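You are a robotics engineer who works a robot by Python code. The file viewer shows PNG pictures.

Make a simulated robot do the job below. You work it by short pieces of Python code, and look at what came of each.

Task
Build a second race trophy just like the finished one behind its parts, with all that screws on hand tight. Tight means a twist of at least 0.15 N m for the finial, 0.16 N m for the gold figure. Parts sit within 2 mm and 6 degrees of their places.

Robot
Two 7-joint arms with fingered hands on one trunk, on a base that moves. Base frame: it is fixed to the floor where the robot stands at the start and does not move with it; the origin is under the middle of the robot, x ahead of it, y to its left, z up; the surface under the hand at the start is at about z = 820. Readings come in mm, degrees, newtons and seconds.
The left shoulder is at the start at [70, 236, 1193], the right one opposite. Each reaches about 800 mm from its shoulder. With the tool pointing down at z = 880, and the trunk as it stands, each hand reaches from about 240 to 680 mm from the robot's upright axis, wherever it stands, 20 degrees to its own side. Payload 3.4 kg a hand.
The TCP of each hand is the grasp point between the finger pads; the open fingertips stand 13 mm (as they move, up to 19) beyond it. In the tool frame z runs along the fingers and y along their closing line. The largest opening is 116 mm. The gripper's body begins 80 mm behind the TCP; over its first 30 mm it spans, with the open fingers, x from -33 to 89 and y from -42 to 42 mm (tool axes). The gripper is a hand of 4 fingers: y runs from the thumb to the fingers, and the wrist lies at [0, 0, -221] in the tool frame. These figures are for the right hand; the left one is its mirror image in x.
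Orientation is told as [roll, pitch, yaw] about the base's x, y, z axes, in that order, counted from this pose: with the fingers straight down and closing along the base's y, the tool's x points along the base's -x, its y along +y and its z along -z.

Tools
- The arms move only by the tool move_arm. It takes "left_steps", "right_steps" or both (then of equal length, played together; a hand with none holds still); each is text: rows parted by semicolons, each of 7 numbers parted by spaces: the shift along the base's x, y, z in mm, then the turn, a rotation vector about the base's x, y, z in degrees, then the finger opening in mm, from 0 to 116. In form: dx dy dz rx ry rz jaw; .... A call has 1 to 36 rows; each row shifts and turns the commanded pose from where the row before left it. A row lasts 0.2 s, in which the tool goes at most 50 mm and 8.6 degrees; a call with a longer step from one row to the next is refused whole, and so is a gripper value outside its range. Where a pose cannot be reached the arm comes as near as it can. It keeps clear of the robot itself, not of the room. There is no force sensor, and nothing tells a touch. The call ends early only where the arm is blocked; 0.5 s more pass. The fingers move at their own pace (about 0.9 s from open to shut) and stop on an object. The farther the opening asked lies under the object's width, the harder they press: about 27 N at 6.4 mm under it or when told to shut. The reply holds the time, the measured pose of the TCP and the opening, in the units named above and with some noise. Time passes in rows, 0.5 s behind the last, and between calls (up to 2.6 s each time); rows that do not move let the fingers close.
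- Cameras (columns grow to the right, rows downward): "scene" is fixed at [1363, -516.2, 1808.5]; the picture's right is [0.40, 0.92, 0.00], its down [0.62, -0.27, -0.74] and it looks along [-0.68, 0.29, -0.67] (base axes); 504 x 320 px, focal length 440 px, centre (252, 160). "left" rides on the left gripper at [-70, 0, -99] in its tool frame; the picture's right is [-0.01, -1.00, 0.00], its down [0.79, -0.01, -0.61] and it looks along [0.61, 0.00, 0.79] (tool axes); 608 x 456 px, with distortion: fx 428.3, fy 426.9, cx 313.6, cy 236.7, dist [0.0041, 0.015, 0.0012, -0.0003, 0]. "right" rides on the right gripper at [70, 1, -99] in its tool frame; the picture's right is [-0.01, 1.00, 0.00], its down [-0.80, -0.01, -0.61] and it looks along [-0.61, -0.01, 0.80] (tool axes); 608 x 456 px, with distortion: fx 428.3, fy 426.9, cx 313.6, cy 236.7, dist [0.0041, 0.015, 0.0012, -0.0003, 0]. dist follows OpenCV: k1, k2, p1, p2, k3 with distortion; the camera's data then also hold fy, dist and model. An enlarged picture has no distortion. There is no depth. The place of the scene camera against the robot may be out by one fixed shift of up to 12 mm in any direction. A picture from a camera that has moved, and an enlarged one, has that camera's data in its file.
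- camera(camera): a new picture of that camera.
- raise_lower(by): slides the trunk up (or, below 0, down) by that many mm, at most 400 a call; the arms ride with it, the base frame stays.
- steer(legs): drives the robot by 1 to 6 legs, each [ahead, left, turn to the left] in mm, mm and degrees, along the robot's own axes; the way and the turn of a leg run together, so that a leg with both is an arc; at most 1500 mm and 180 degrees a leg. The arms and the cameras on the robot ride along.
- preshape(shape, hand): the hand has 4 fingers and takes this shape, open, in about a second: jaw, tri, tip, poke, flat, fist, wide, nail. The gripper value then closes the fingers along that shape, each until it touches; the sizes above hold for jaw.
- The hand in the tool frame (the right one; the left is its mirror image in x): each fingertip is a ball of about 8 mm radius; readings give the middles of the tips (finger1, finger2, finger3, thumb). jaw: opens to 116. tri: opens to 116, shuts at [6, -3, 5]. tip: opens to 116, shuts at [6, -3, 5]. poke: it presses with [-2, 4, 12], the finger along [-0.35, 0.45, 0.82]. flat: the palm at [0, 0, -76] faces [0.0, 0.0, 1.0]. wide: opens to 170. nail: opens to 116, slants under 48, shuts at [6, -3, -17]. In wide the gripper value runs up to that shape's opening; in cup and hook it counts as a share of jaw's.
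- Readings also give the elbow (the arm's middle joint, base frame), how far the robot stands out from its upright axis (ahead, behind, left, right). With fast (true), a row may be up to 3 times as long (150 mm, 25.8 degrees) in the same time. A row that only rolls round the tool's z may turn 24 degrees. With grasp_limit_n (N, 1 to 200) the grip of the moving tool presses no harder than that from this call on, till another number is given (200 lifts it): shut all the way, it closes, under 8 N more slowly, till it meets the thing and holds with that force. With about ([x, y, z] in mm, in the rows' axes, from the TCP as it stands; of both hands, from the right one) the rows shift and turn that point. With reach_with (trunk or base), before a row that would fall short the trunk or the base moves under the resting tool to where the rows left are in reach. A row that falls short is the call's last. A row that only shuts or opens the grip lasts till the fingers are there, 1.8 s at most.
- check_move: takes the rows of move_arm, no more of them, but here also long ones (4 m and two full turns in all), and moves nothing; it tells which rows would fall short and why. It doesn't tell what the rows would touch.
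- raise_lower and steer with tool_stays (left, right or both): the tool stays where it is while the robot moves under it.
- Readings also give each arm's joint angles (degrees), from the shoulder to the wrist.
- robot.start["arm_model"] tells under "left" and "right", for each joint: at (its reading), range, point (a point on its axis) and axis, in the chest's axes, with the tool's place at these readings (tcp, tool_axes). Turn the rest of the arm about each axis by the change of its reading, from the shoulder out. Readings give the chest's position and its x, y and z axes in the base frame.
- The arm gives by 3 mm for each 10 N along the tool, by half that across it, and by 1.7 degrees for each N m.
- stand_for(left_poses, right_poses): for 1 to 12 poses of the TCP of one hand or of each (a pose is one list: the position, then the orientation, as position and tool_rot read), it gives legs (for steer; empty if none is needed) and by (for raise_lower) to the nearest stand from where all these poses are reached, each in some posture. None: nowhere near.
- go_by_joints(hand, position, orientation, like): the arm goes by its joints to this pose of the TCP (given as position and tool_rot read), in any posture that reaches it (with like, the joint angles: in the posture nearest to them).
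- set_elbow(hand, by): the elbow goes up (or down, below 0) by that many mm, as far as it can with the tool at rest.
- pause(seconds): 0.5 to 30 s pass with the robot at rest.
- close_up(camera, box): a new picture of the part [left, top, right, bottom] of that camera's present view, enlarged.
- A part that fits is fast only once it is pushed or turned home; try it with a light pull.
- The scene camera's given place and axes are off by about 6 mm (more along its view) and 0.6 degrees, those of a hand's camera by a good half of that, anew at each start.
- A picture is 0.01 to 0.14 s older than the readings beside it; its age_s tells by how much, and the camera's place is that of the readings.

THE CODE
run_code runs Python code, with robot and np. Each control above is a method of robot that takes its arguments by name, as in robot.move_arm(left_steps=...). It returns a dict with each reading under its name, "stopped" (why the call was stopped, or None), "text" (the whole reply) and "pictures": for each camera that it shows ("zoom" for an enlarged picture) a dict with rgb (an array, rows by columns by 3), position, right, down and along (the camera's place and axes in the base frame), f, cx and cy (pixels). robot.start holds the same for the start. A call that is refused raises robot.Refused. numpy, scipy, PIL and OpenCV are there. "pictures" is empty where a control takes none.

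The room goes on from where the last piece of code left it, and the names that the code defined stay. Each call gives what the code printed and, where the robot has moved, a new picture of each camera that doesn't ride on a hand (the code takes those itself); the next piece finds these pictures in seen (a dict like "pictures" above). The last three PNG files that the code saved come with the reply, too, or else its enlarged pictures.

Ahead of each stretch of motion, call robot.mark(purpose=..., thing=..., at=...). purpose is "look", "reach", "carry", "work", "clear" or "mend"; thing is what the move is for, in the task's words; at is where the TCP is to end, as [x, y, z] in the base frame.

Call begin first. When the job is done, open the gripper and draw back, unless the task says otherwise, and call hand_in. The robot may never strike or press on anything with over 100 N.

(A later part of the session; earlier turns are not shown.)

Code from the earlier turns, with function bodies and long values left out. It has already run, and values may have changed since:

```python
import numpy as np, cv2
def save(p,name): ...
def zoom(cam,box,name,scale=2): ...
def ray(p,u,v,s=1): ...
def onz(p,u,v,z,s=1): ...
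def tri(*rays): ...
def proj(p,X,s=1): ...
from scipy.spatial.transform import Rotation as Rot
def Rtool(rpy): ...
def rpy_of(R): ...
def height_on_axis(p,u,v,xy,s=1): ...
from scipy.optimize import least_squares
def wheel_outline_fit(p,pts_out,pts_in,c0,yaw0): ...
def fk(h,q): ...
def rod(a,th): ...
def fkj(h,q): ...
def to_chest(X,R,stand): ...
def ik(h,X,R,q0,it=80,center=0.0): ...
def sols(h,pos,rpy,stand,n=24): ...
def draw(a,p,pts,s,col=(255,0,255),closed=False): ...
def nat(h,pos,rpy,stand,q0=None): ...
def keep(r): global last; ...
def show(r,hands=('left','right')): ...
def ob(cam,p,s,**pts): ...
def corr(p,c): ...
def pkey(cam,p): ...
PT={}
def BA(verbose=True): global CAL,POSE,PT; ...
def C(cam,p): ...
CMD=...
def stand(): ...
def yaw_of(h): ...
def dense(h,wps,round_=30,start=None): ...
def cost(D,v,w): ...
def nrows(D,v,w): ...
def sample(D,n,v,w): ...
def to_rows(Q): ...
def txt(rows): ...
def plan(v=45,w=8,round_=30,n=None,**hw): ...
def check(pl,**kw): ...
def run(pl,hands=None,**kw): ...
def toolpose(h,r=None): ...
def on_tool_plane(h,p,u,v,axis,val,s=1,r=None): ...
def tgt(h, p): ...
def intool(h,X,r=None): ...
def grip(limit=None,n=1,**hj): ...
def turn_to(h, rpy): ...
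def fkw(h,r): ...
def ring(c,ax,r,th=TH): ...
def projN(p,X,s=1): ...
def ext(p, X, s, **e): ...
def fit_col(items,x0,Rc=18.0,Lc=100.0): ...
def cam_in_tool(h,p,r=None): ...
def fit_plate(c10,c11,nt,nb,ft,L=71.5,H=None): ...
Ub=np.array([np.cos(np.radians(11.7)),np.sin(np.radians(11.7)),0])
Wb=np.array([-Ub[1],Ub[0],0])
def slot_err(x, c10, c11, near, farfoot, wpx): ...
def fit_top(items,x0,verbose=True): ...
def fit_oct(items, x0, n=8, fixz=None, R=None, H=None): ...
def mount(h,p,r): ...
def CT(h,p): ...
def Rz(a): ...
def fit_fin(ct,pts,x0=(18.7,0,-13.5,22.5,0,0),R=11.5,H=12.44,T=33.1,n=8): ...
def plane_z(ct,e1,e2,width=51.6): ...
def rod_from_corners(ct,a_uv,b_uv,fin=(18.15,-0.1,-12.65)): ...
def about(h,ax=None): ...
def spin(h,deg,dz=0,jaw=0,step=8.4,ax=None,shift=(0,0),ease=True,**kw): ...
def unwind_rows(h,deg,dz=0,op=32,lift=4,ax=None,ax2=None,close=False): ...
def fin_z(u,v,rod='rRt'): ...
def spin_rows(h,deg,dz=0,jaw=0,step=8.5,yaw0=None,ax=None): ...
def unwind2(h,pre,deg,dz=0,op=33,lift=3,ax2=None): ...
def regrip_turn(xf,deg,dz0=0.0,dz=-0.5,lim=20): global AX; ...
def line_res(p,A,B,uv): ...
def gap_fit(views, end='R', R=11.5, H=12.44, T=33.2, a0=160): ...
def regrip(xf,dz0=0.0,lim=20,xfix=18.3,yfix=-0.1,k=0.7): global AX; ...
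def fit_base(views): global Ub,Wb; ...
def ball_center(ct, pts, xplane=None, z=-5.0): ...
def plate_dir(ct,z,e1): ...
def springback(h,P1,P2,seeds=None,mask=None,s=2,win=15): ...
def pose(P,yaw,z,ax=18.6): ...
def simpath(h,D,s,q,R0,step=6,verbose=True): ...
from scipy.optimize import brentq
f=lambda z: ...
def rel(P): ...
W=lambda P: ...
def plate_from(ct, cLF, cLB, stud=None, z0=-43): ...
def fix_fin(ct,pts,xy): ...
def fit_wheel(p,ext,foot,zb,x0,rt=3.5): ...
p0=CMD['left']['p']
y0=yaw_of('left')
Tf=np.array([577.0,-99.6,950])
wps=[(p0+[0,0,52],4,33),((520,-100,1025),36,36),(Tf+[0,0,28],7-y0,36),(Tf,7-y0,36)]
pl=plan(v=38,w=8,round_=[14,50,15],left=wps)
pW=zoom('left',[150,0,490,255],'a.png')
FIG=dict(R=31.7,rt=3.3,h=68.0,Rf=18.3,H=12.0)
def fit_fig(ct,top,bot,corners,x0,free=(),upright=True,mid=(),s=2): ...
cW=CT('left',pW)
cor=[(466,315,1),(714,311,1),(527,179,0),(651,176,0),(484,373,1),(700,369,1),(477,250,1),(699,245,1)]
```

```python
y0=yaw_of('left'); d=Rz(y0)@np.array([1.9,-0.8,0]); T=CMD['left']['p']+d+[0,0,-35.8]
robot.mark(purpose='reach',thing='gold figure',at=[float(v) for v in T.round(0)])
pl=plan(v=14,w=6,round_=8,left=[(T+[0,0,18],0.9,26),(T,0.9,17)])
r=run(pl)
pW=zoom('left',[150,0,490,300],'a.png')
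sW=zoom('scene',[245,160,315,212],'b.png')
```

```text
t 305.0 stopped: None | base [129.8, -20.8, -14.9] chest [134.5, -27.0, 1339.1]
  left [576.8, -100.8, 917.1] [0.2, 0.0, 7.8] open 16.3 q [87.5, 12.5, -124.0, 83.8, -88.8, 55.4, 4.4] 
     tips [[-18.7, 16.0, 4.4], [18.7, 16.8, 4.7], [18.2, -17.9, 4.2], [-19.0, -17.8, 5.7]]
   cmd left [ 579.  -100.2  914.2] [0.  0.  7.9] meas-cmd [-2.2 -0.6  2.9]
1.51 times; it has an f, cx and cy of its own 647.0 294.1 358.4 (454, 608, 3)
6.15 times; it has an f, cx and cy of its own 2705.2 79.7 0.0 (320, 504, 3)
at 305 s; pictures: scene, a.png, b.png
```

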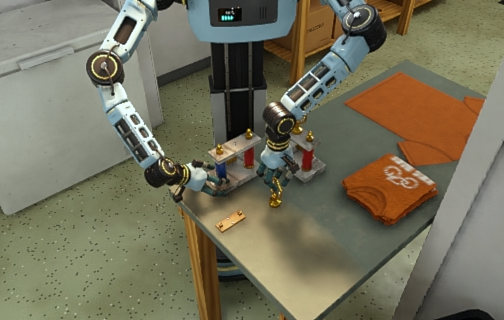

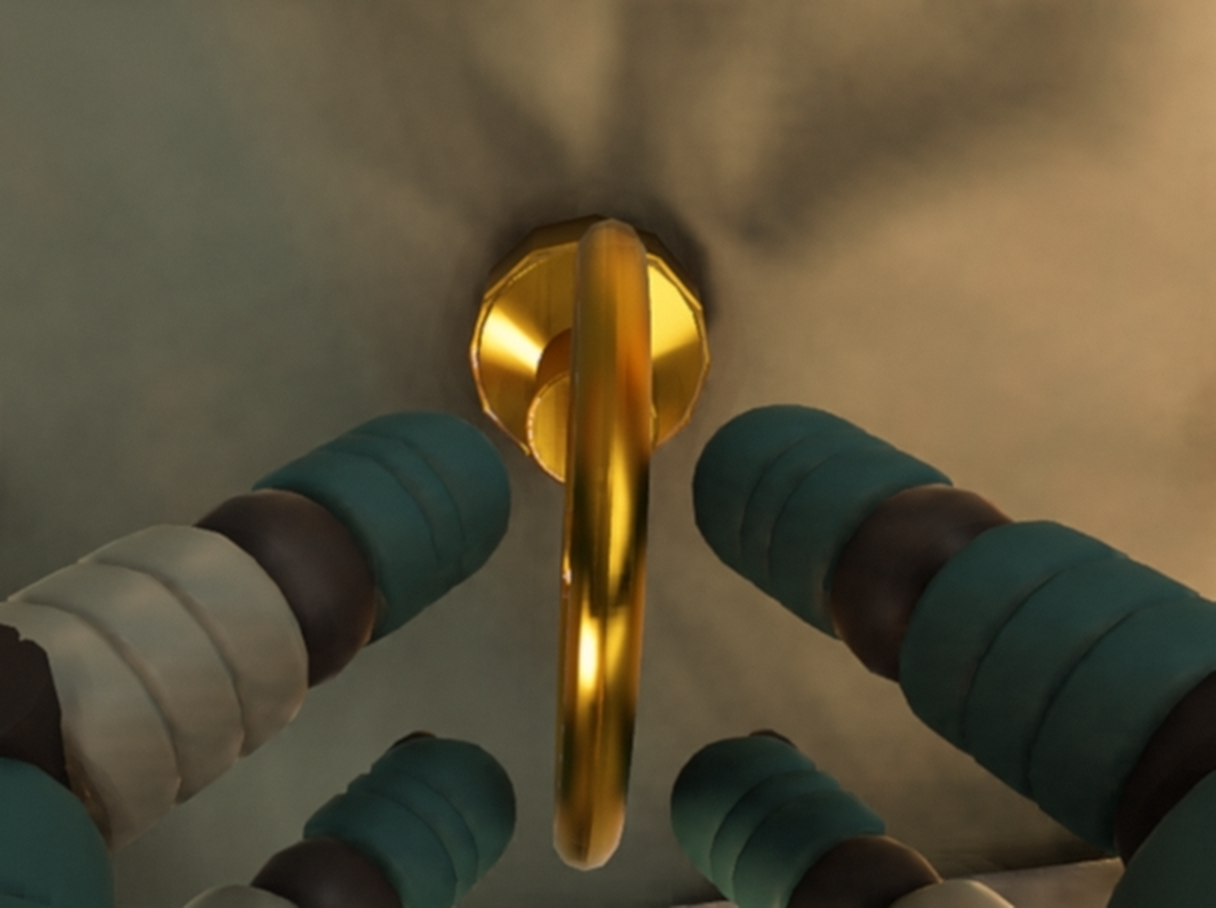

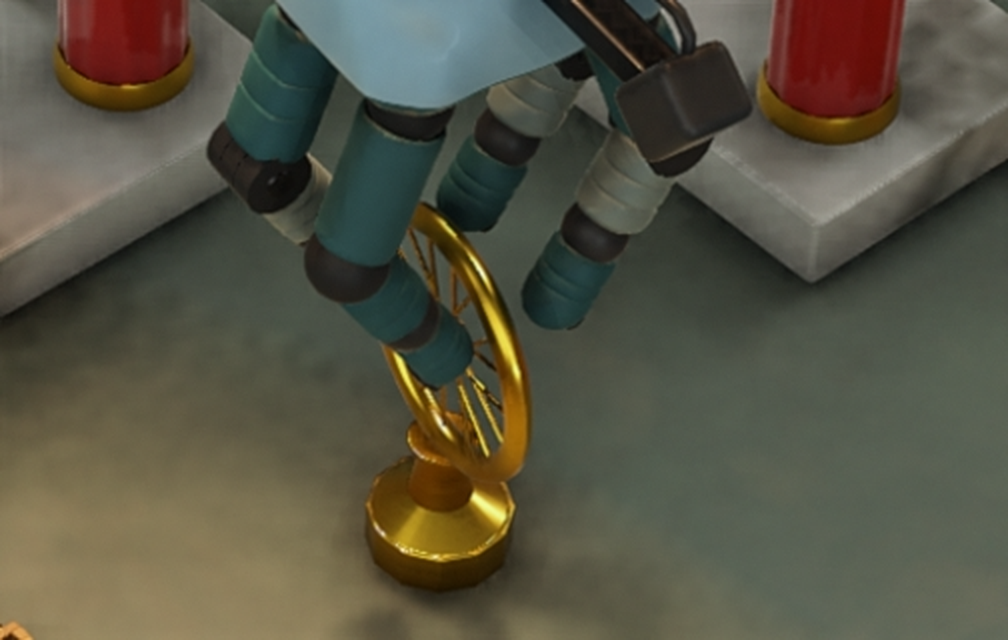

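```python
FIG.update(Rf=18.0,H=11.2,rt=3.5,R=31.6)
cW=CT('left',pW)
cor=[(470,355,1),(710,353,1),(536,228,0),(597,213,0),(486,411,1),(694,408,1),(482,297,1)]
xW=fit_fig(cW,(612,219),(585,869),cor,[0,0,-96,0,0,0])
xW=fit_fig(cW,(612,219),(585,869),cor,[0,0,-96,0,0,0],upright=False,mid=[(610,400),(604,600)])
pW2=zoom('left',[250,40,400,152],'a.png')
pW=zoom('left',[150,0,490,300],'c.png')
sW=zoom('scene',[250,172,300,208],'b.png')
```

```text
figure bottom xyz,yaw,tilts [ -0.29  -0.5  -95.44  -1.52  -0.01  -0.03] [] rms 0.559
figure bottom xyz,yaw,tilts [ -0.26  -0.52 -95.9   -1.55  -0.02  -0.62] [] rms 0.515
4.04 times; it has an f, cx and cy of its own 1732.4 257.7 798.3 (454, 608, 3)
1.51 times; it has an f, cx and cy of its own 647.0 294.1 358.4 (454, 608, 3)
8.89 times; it has an f, cx and cy of its own 3907.5 47.6 -106.7 (320, 504, 3)
at 305 s; pictures: a.png, c.png, b.png
```

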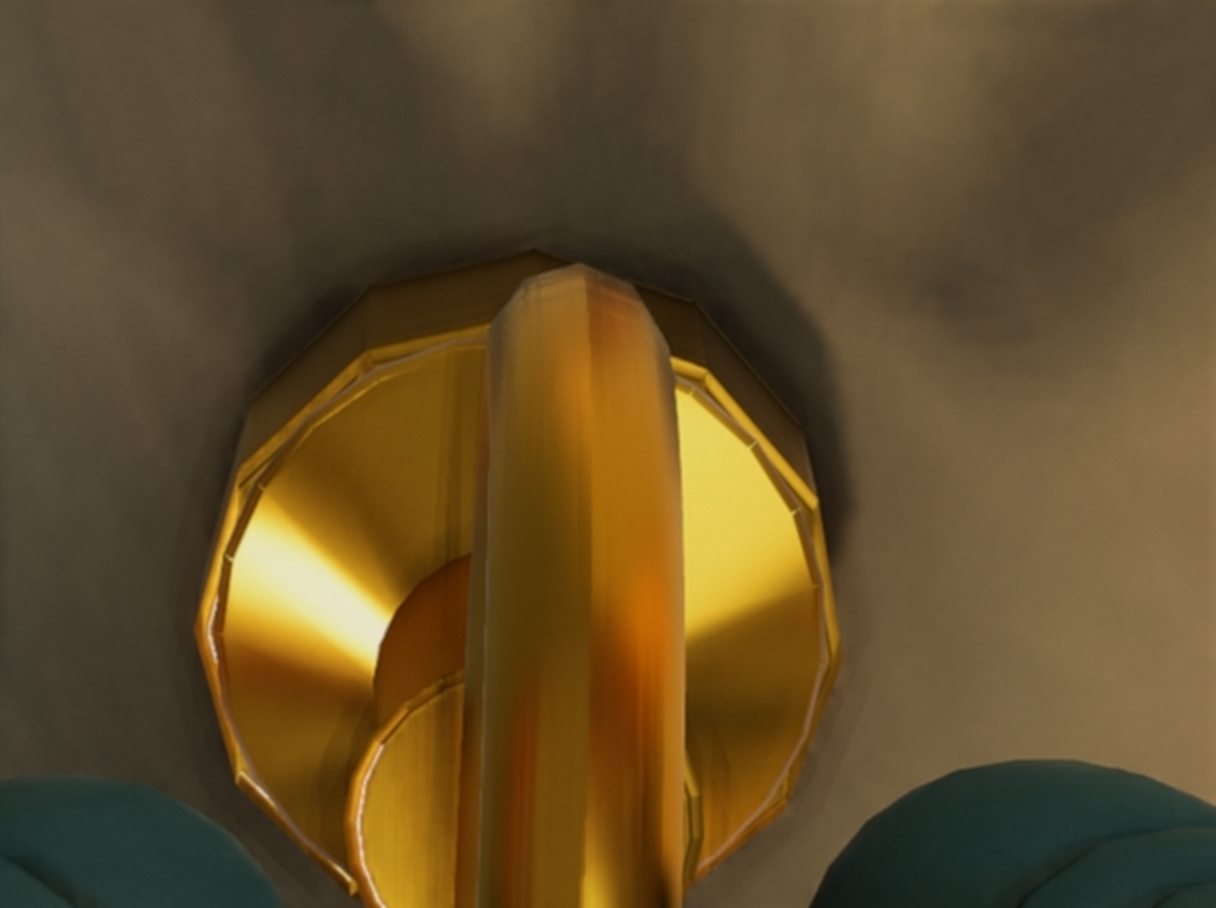

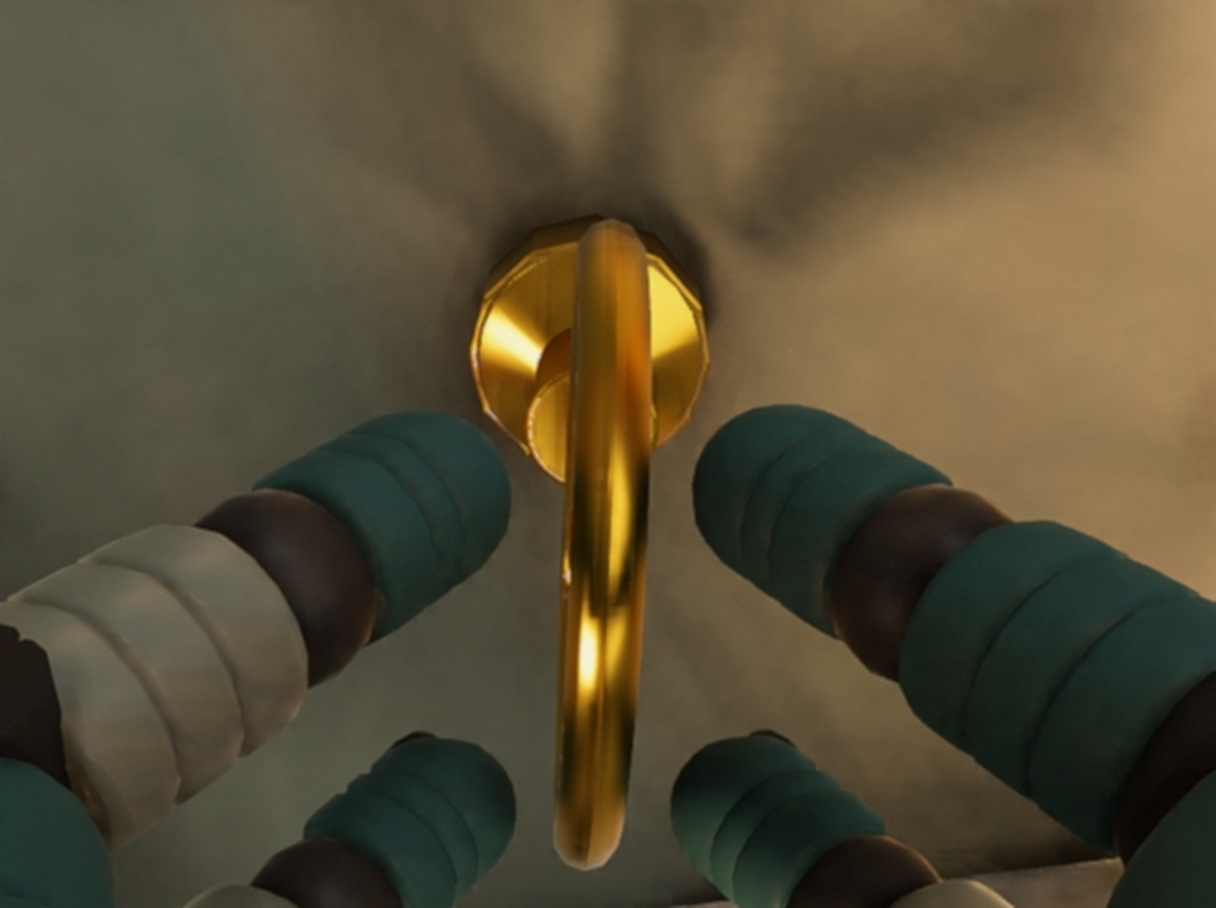

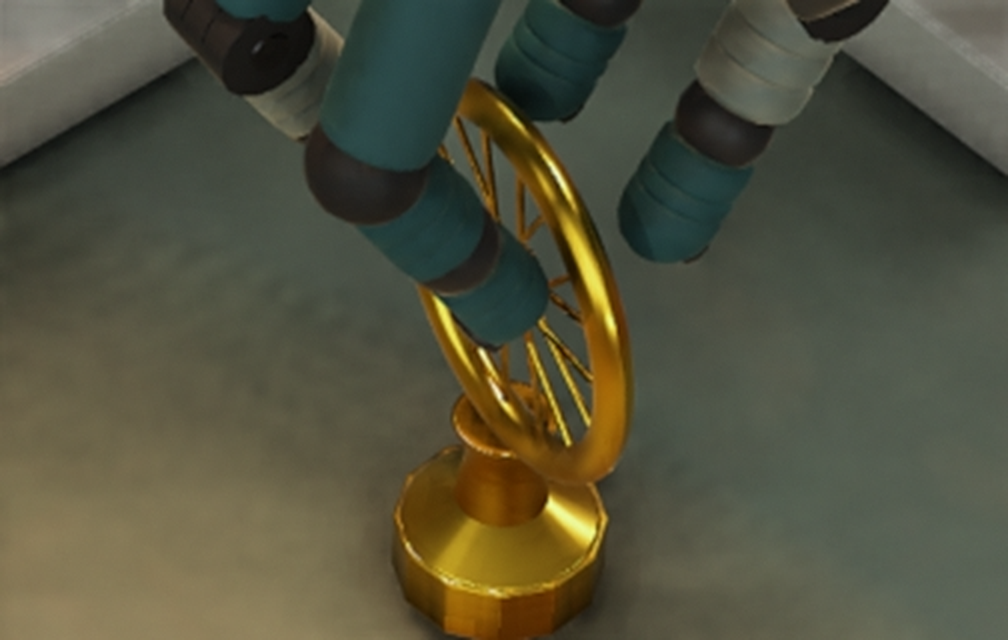

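```python
rows=np.array([[0,0,0,0,0,-2.3,13]]+[[0,0,0,0,0,0,0]]*4,float)
r=run({'left':rows},grasp_limit_n=18)
pW=zoom('left',[150,0,490,300],'c.png')
sW=zoom('scene',[245,160,315,212],'b.png')
```

```text
t 307.2 stopped: None | base [129.8, -20.8, -14.9] chest [136.0, -26.4, 1339.8]
  left [577.9, -99.8, 916.2] [0.1, 0.1, 5.6] open 4.1 q [87.4, 12.5, -124.0, 83.6, -88.8, 55.4, 2.1] 
     tips [[-18.8, 9.5, 3.3], [19.5, 8.7, 4.0], [18.9, -8.2, 4.1], [-18.4, -8.7, 3.4]]
   cmd left [ 579.  -100.2  914.2] [0.  0.  5.6] meas-cmd [-1.1  0.4  2. ]
1.51 times; it has an f, cx and cy of its own 647.0 294.1 358.4 (454, 608, 3)
6.15 times; it has an f, cx and cy of its own 2705.2 79.7 0.0 (320, 504, 3)
at 307 s; pictures: scene, c.png, b.png
```

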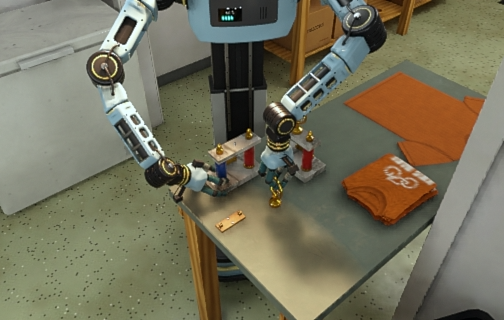

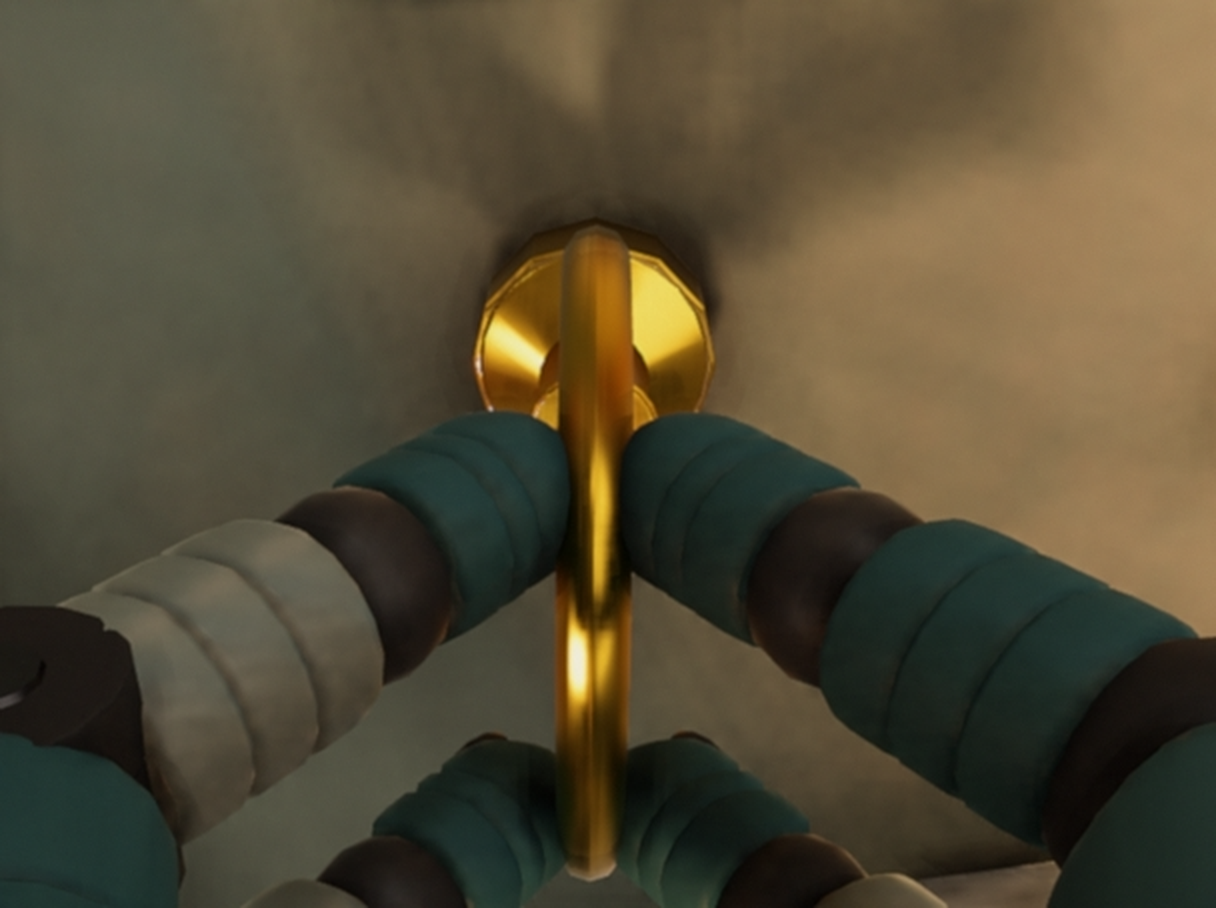

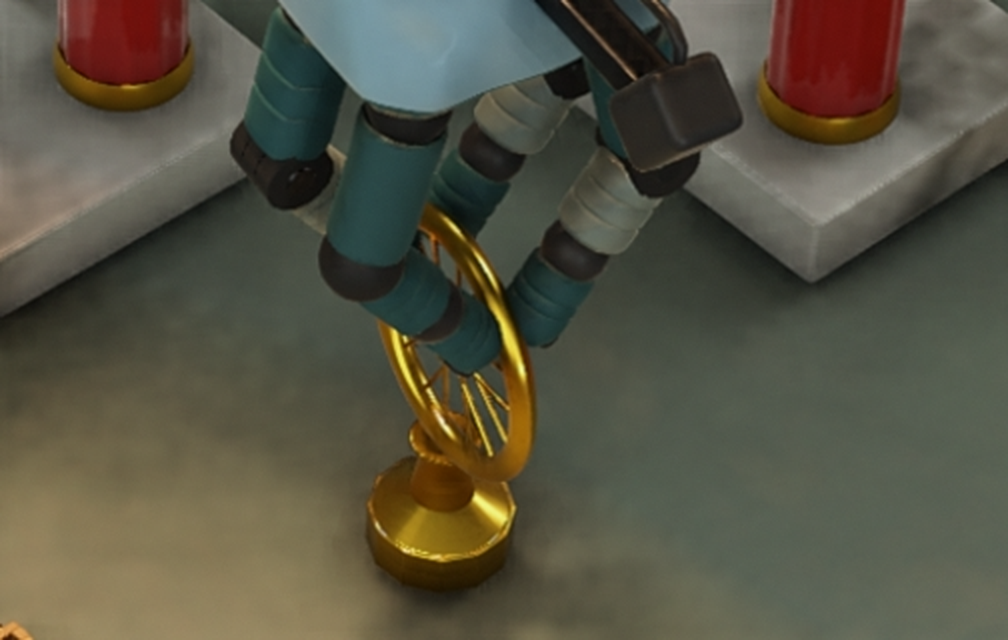

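```python
cW=CT('left',pW)
cor=[(474,357,1),(716,358,1),(535,234,0),(596,217,0),(657,234,0),(486,303,1),(703,302,1)]
xW=fit_fig(cW,(596,224),(592,880),cor,[0,0,-96,0,0,0],upright=False,mid=[(597,400),(594,600)])
PT['stud']=np.array([430.1,-166.5,966.7])
p0=CMD['left']['p']; y0=yaw_of('left'); Tg=np.r_[PT['stud'][:2],1073.5]
wps=[(p0+[0,0,40],4,0),((545,-115,1085),62,0),(Tg+[0,0,12],127-y0-3,0),(Tg,127-y0,0)]
pl=plan(v=28,w=8.2,round_=[20,50,10],left=wps); check(pl); print(pl['left'].round(1))
robot.mark(purpose='carry',thing='gold figure',at=[float(v) for v in Tg.round(0)])
r=run(pl)
pW=zoom('left',[150,0,490,300],'c.png')
sW=zoom('scene',[205,95,275,155],'b.png')
```

```text
figure bottom xyz,yaw,tilts [ -0.63  -1.09 -94.2   -0.05  -0.71  -0.26] [] rms 0.325
{'left': 18} every row is in reach
left fingertips at the last pose, as now bent (base frame): [[410.0, -156.0, 1073.0], [433.0, -187.0, 1073.0], [446.0, -177.0, 1073.0], [423.0, -146.0, 1073.0]]
[[  0.    0.   13.1   0.    0.    1.3   0. ]
 [ -1.2  -0.5  26.2   0.    0.    4.2   0. ]
 [ -4.2  -1.8  21.3   0.    0.    7.6   0. ]
 [ -4.5  -2.   17.4   0.    0.    7.7   0. ]
 [ -4.5  -2.   17.4   0.    0.    7.7   0. ]
 [ -4.5  -2.   17.4   0.    0.    7.7   0. ]
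 [ -4.7  -2.1  17.    0.    0.    7.7   0. ]
 [ -6.4  -2.8  14.4   0.    0.    7.7   0. ]
 [ -8.5  -3.8  11.2   0.    0.    7.7   0. ]
 [-10.5  -4.7   8.2   0.    0.    7.7   0. ]
 [-12.4  -5.5   5.1   0.    0.    7.7   0. ]
 [-14.3  -6.4   2.2   0.    0.    7.7   0. ]
 [-15.6  -7.    0.2   0.    0.    7.7   0. ]
 [-15.7  -7.    0.1   0.    0.    7.7   0. ]
 [-15.7  -7.    0.1   0.    0.    7.7   0. ]
 [-15.7  -7.    0.1   0.    0.    7.7   0. ]
 [-10.   -4.5  -3.4   0.    0.    5.8   0. ]
 [ -0.6  -0.2  -8.6   0.    0.    2.4   0. ]]
t 311.5 stopped: None | base [129.8, -20.8, -14.9] chest [134.9, -27.1, 1338.3]
  left [426.8, -166.5, 1077.0] [0.0, -0.1, 126.9] open 4.0 q [115.4, -0.4, -115.9, 107.3, -70.3, 59.5, 148.3] 
     tips [[-18.8, 9.5, 3.3], [19.5, 8.7, 4.0], [18.9, -8.2, 4.1], [-18.4, -8.7, 3.4]]
   cmd left [ 430.1 -166.5 1073.5] [  0.   0. 127.] meas-cmd [-3.3  0.   3.5]
1.51 times; it has an f, cx and cy of its own 647.0 294.1 358.4 (454, 608, 3)
5.33 times; it has an f, cx and cy of its own 2344.5 316.0 346.7 (320, 504, 3)
at 311 s; pictures: scene, c.png, b.png
```

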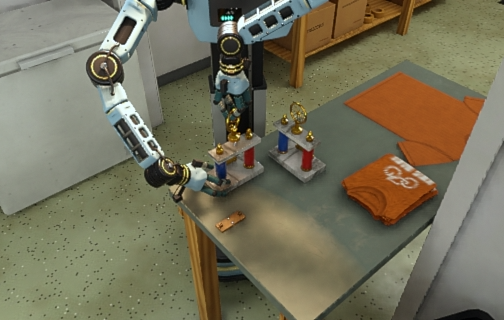

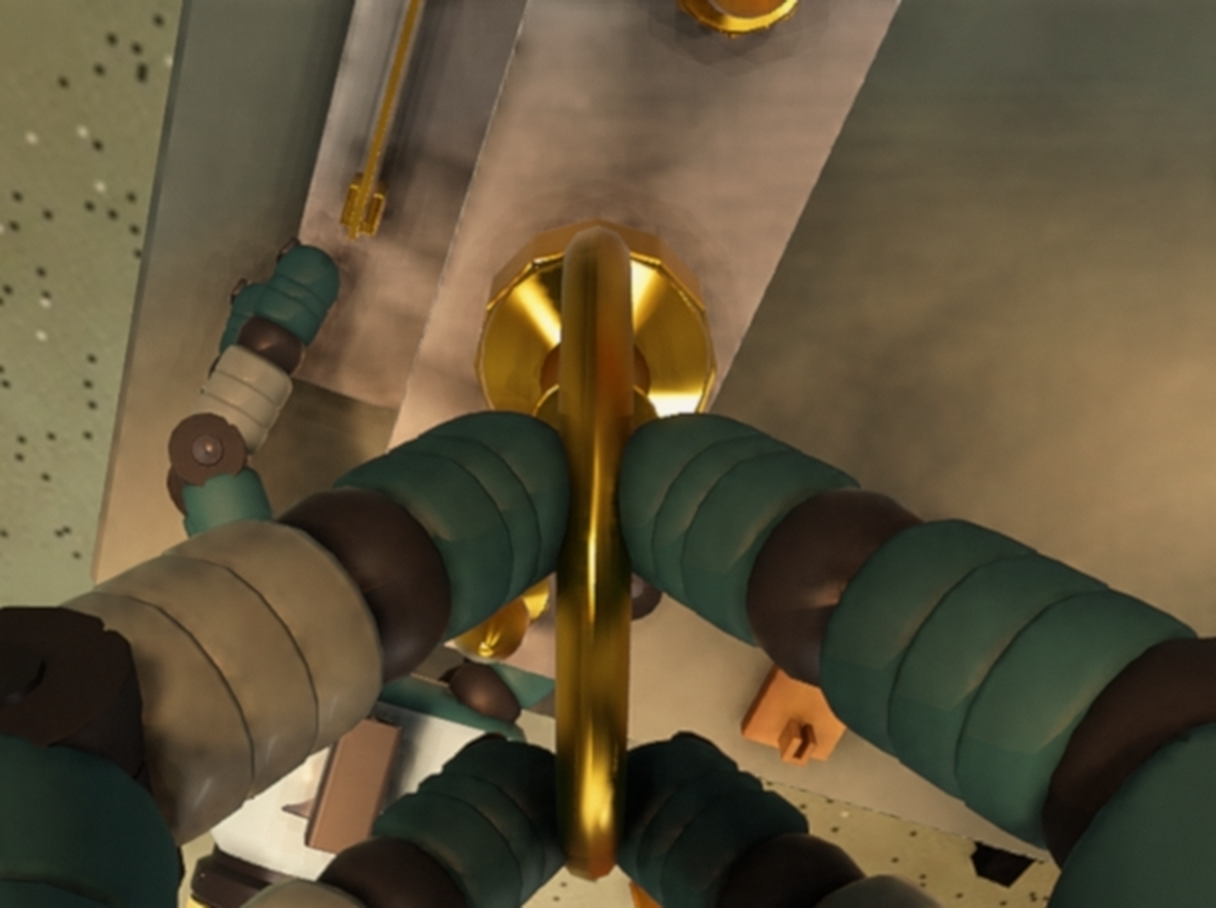

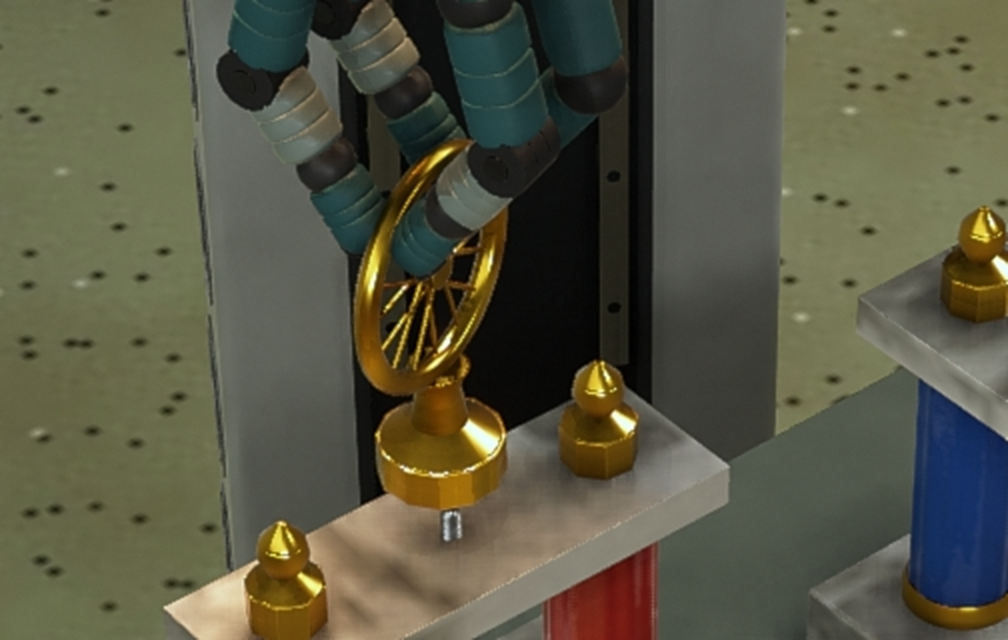

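```python
sX=zoom('scene',[218,124,252,151],'b.png')
pX=zoom('left',[220,0,440,165],'a.png')
```

```text
11.85 times; it has an f, cx and cy of its own 5210.0 453.5 426.7 (320, 504, 3)
2.75 times; it has an f, cx and cy of its own 1177.3 258.8 652.2 (454, 608, 3)
at 311 s; pictures: b.png, a.png
```

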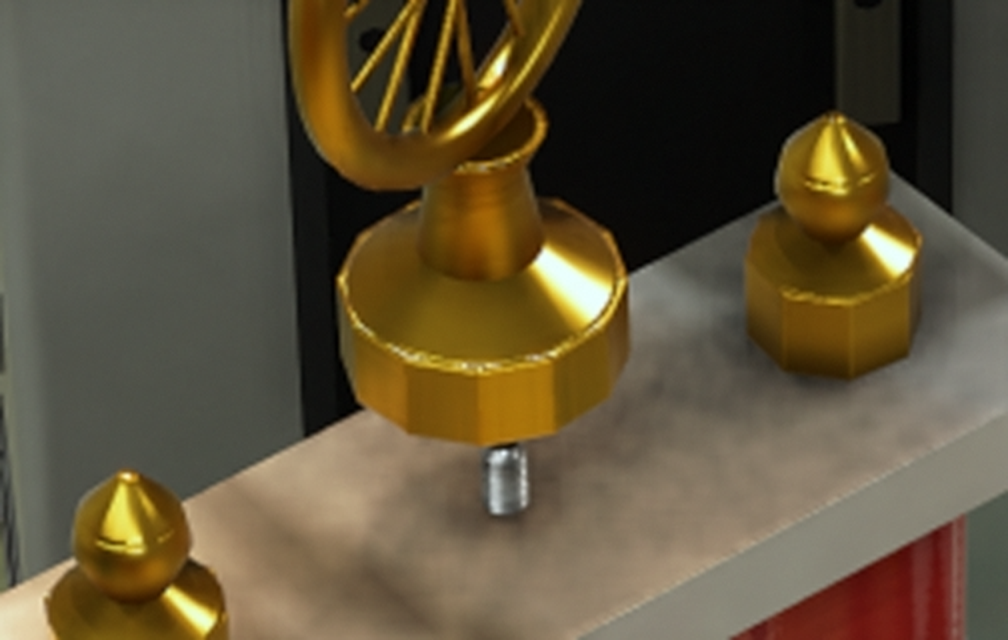

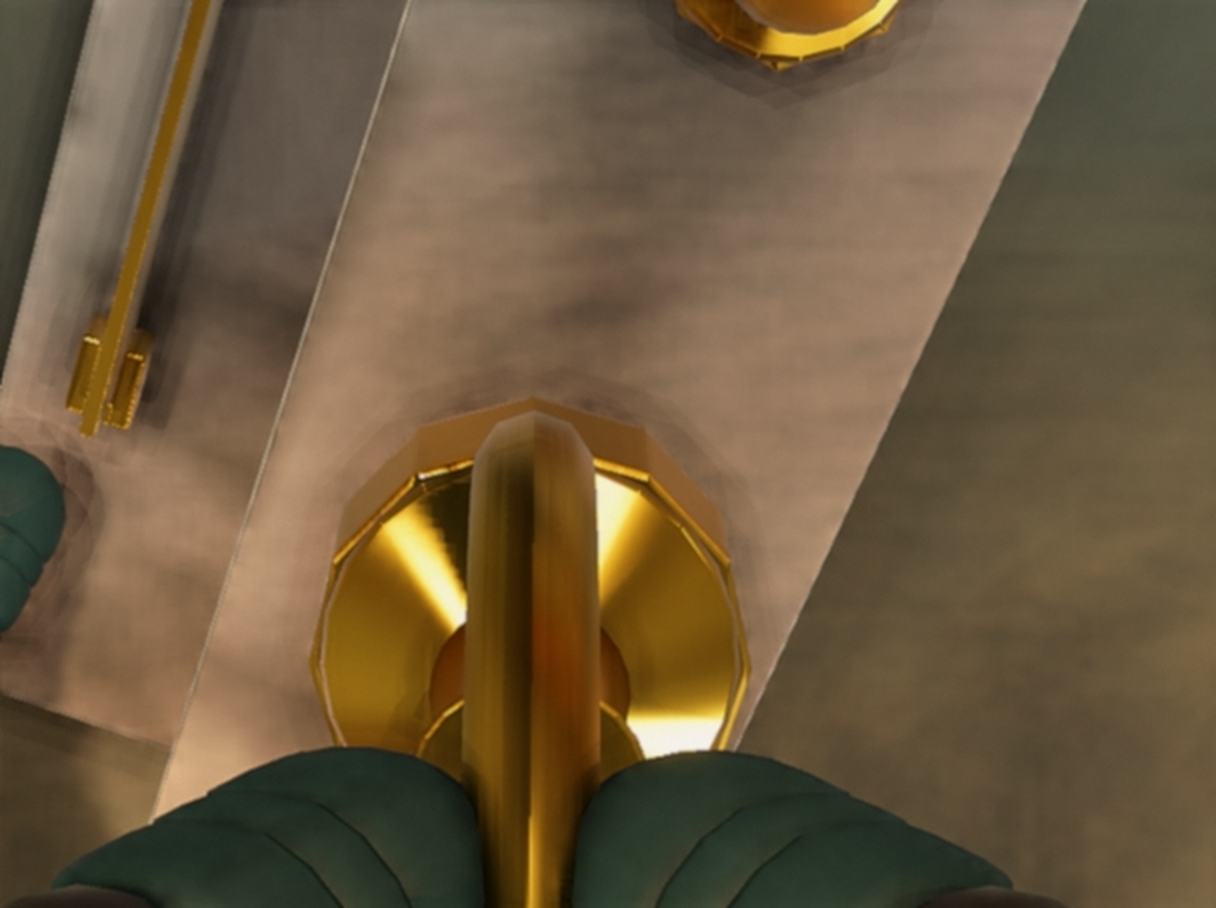

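```python
def foot_scene(cs,corners,z,x0):
    a=np.arange(12)*np.pi/6
    def res(x):
        out=[]
        for u,v,lv in corners:
            uv,zz=projN(cs,np.c_[x[0]+FIG['Rf']*np.cos(a+np.radians(x[2])),x[1]+FIG['Rf']*np.sin(a+np.radians(x[2])),np.full(12,z+lv*FIG['H'])],2); i=np.argmin(np.linalg.norm(uv-[u,v],axis=1)); out+=list((uv[i]-[u,v])/2/cs['f']*zz[i])
        return out
    r=least_squares(res,x0); return r.x,np.sqrt(np.mean(r.fun**2))
cX=CT('left',pX)
cor=[(309,664,1),(751,672,1),(419,428,0),(533,397,0),(644,428,0),(414,476,1),(649,476,1),(333,560,1),(731,566,1)]
xX=fit_fig(cX,(533,413),None,cor,[0,0,-95,0,0,0],upright=False,mid=[(531,600),(530,860)])
xX=fit_fig(cX,(533,413),None,cor,[0,0,-95,0,0,0],mid=[(531,600),(530,860)])
e1=[(410,1),(154,822)]; e2=[(1086,1),(738,750)]
zp=brentq(lambda z: np.mean([np.linalg.norm(np.cross(onz(cX,*q,z,2)-onz(cX,*e1[0],z,2),(lambda d:d/np.linalg.norm(d))(onz(cX,*e1[1],z,2)-onz(cX,*e1[0],z,2)))) for q in e2])-51.6,-200,-50)
A=[onz(cX,*q,zp,2) for q in e1+e2]; wv=(A[0]-A[1])+(A[2]-A[3]); wv/=np.linalg.norm(wv); uv_=np.array([wv[1],-wv[0],0]); mid_=np.mean(A,0)
print('plate z',zp,'dir',np.degrees(np.arctan2(wv[1],wv[0])),'foot across offset (toward back +)',(xX[:3]-mid_)@uv_,'gap to plate',xX[2]-zp)
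tipR=onz(CT('left',pW),489,648,zp+33.1,2); print('finial R: across',(tipR-mid_)@uv_,' foot along offset (toward left +)',(xX[:3]-tipR)@wv-55.8)
cs=C('scene',sX); sb=onz(cs,506,503,956.7,2); print('stud base',sb.round(2))
for g in (22,24,26):
    x,e=foot_scene(cs,[(407,432,0),(480,445,0),(555,434,0),(357,402,0),(609,398,0),(337,279,1),(629,279,1)],956.7+g,[430,-167,127]); d=np.r_[x[:2]-sb[:2],0]; print(g,x.round(2),round(e,2),'across',(d@Ub).round(2),'along',(d@Wb).round(2))
```

```text
figure bottom xyz,yaw,tilts [ -1.28  -1.1  -93.74  -0.39  -0.84   0.2 ] [] rms 0.145
figure bottom xyz,yaw,tilts [ -1.2   -0.93 -93.64   0.16  -0.09   0.01] [] rms 0.322
plate z -117.28832274958695 dir -20.730945165822163 foot across offset (toward back +) -1.7420344209051999 gap to plate 23.647825400716997
finial R: across -0.5012974309936966  foot along offset (toward left +) -2.058433604327135
stud base [ 429.65 -164.92  956.7 ]
22 [ 425.94 -165.64  126.68] 0.21 across -3.76 along 0.4
24 [ 428.21 -166.48  126.67] 0.19 across -1.84 along -1.07
26 [ 430.48 -167.33  126.67] 0.18 across 0.09 along -2.54
at 311 s; pictures: none, as the robot has not moved
```

```python
d=1.7*Ub+1.3*Wb
robot.mark(purpose='carry',thing='gold figure',at=[431,-165,1055])
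r=run({'left':np.array([[d[0]*0.6,d[1]*0.6,-6,0,0,0,0],[d[0]*0.4,d[1]*0.4,-5.8,0,0,0,0]])})
sX=zoom('scene',[218,124,252,151],'b.png')
pX=zoom('left',[220,0,440,165],'a.png')
```

```text
t 312.5 stopped: None | base [129.8, -20.8, -14.9] chest [134.9, -27.0, 1338.3]
  left [429.9, -165.5, 1066.8] [0.3, -0.1, 126.8] open 3.8 q [114.2, -0.7, -117.3, 107.0, -71.6, 58.2, 148.4] 
     tips [[-19.6, 7.3, 4.2], [19.5, 8.7, 4.0], [18.9, -8.2, 4.1], [-18.4, -8.7, 3.4]]
   cmd left [ 431.3 -164.8 1061.7] [  0.   0. 127.] meas-cmd [-1.4 -0.7  5.1]
11.85 times; it has an f, cx and cy of its own 5210.0 453.5 426.7 (320, 504, 3)
2.75 times; it has an f, cx and cy of its own 1177.3 258.8 652.2 (454, 608, 3)
at 313 s; pictures: scene, b.png, a.png
```

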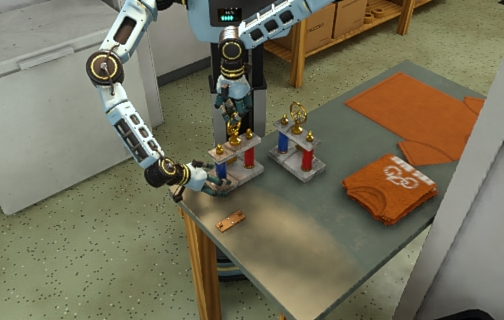

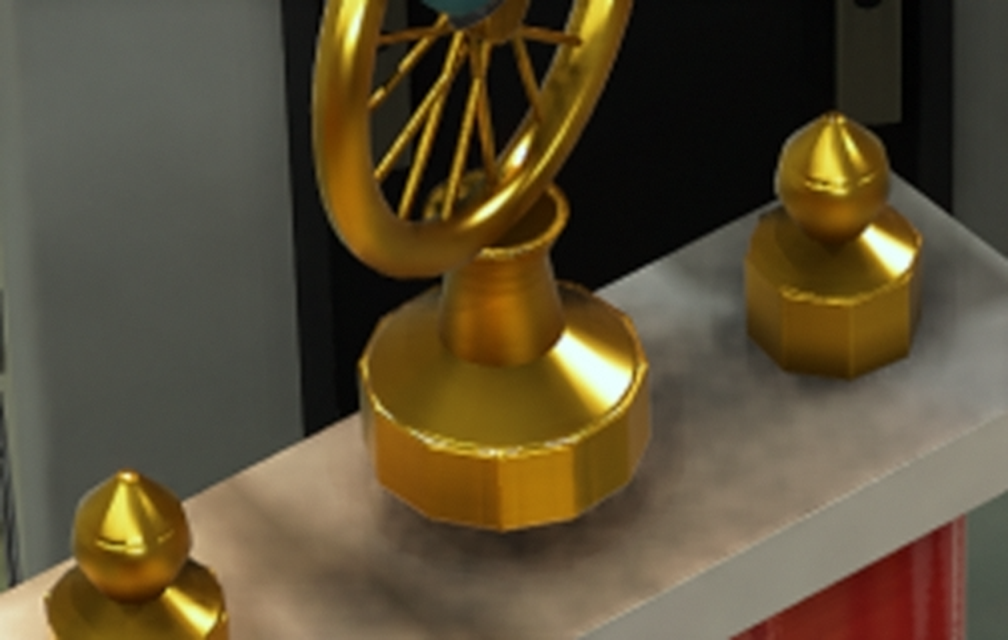

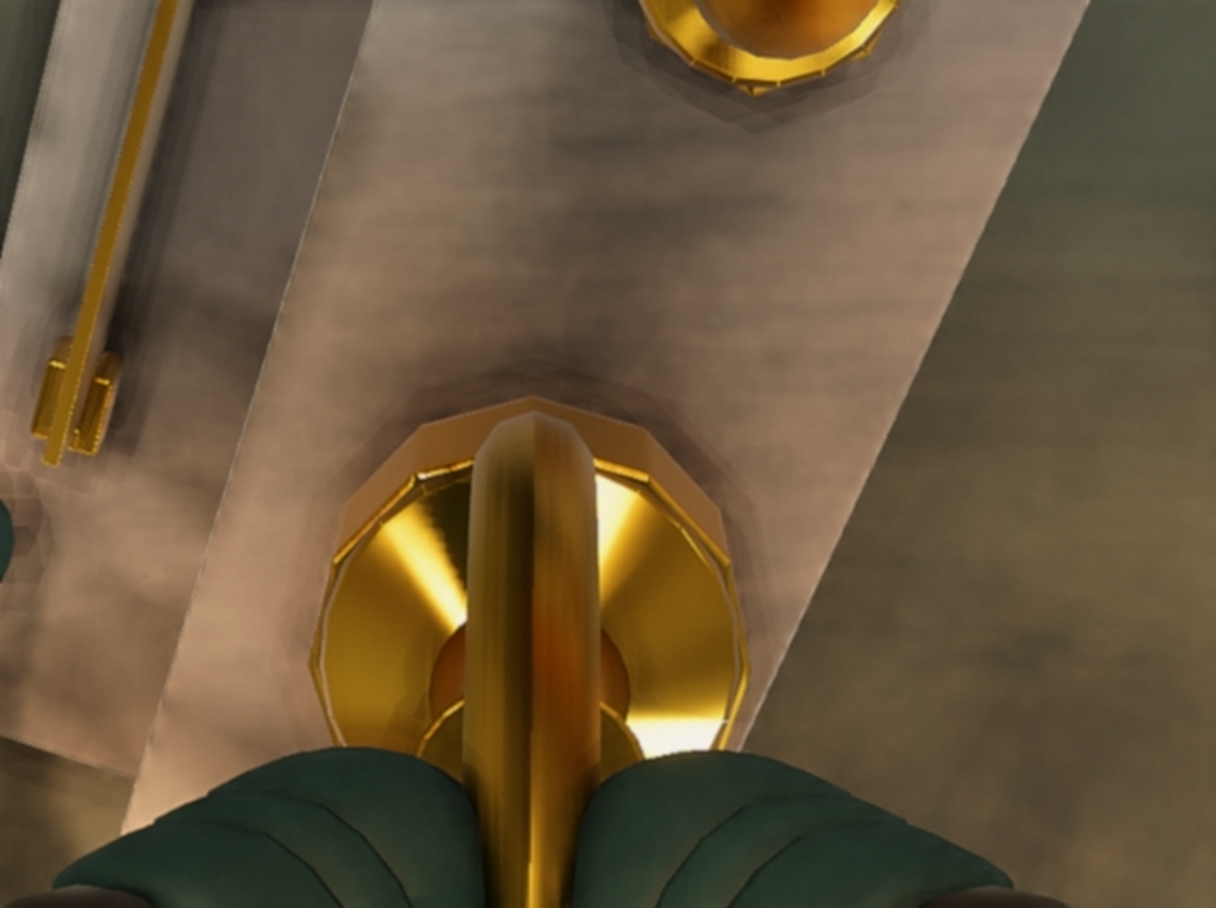

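```python
def plate_edges(ct,e1,e2):
    zp=brentq(lambda z: np.mean([np.linalg.norm(np.cross(onz(ct,*q,z,2)-onz(ct,*e1[0],z,2),(lambda d:d/np.linalg.norm(d))(onz(ct,*e1[1],z,2)-onz(ct,*e1[0],z,2)))) for q in e2])-51.6,-200,-50)
    A=[onz(ct,*q,zp,2) for q in e1+e2]; wv=(A[0]-A[1])+(A[2]-A[3]); wv/=np.linalg.norm(wv); return zp,wv,np.array([wv[1],-wv[0],0]),np.mean(A,0)
cX=CT('left',pX); fb=np.array([-1.28,-1.1,-93.7])
zp,wv,uv_,mid_=plate_edges(cX,[(373,1),(122,833)],[(1090,1),(742,750)])
print('gap',fb[2]-zp,'across',(fb-mid_)@uv_)
for g in (12,13,14):
    x,e=foot_scene(cs,[(429,517,0),(502,531,0),(577,519,0),(379,486,0),(630,483,0),(358,364,1),(649,364,1)],956.7+g,[430,-167,127]); d=np.r_[x[:2]-sb[:2],0]; print(g,x.round(2),round(e,2),'across',(d@Ub).round(2),'along',(d@Wb).round(2))
```

```text
gap 11.154825550884581 across 1.2848032707974433
12 [ 430.98 -165.12  126.82] 0.2 across 1.22 along -0.58
13 [ 432.1  -165.53  126.82] 0.19 across 2.16 along -1.3
14 [ 433.21 -165.95  126.82] 0.18 across 3.11 along -2.03
at 313 s; pictures: none, as the robot has not moved
```

```python
d=-1.2*Ub+0.5*Wb
r=run({'left':np.array([[d[0],d[1],-0.6,0,0,0,0],[0,0,-1.6,0,0,0,0],[0,0,-2.6,0,0,0,0],[0,0,-2.6,0,0,0,0]])})
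sX=zoom('scene',[218,124,252,151],'b.png')
pX=zoom('left',[220,0,440,165],'a.png')
pW=zoom('left',[150,0,490,300],'c.png')
```

```text
t 314.0 stopped: None | base [129.8, -20.8, -14.9] chest [136.3, -27.8, 1338.0]
  left [428.2, -164.2, 1058.0] [0.3, -0.1, 126.9] open 3.6 q [113.7, -1.1, -118.1, 107.3, -72.4, 57.3, 149.1] 
     tips [[-19.6, 7.3, 4.2], [19.5, 8.7, 4.0], [18.9, -8.2, 4.1], [-19.4, -8.1, 4.1]]
   cmd left [ 430.  -164.6 1054.3] [  0.   0. 127.] meas-cmd [-1.8  0.4  3.7]
11.85 times; it has an f, cx and cy of its own 5210.0 453.5 426.7 (320, 504, 3)
2.75 times; it has an f, cx and cy of its own 1177.3 258.8 652.2 (454, 608, 3)
1.51 times; it has an f, cx and cy of its own 647.0 294.1 358.4 (454, 608, 3)
at 314 s; pictures: scene, b.png, a.png, c.png
```

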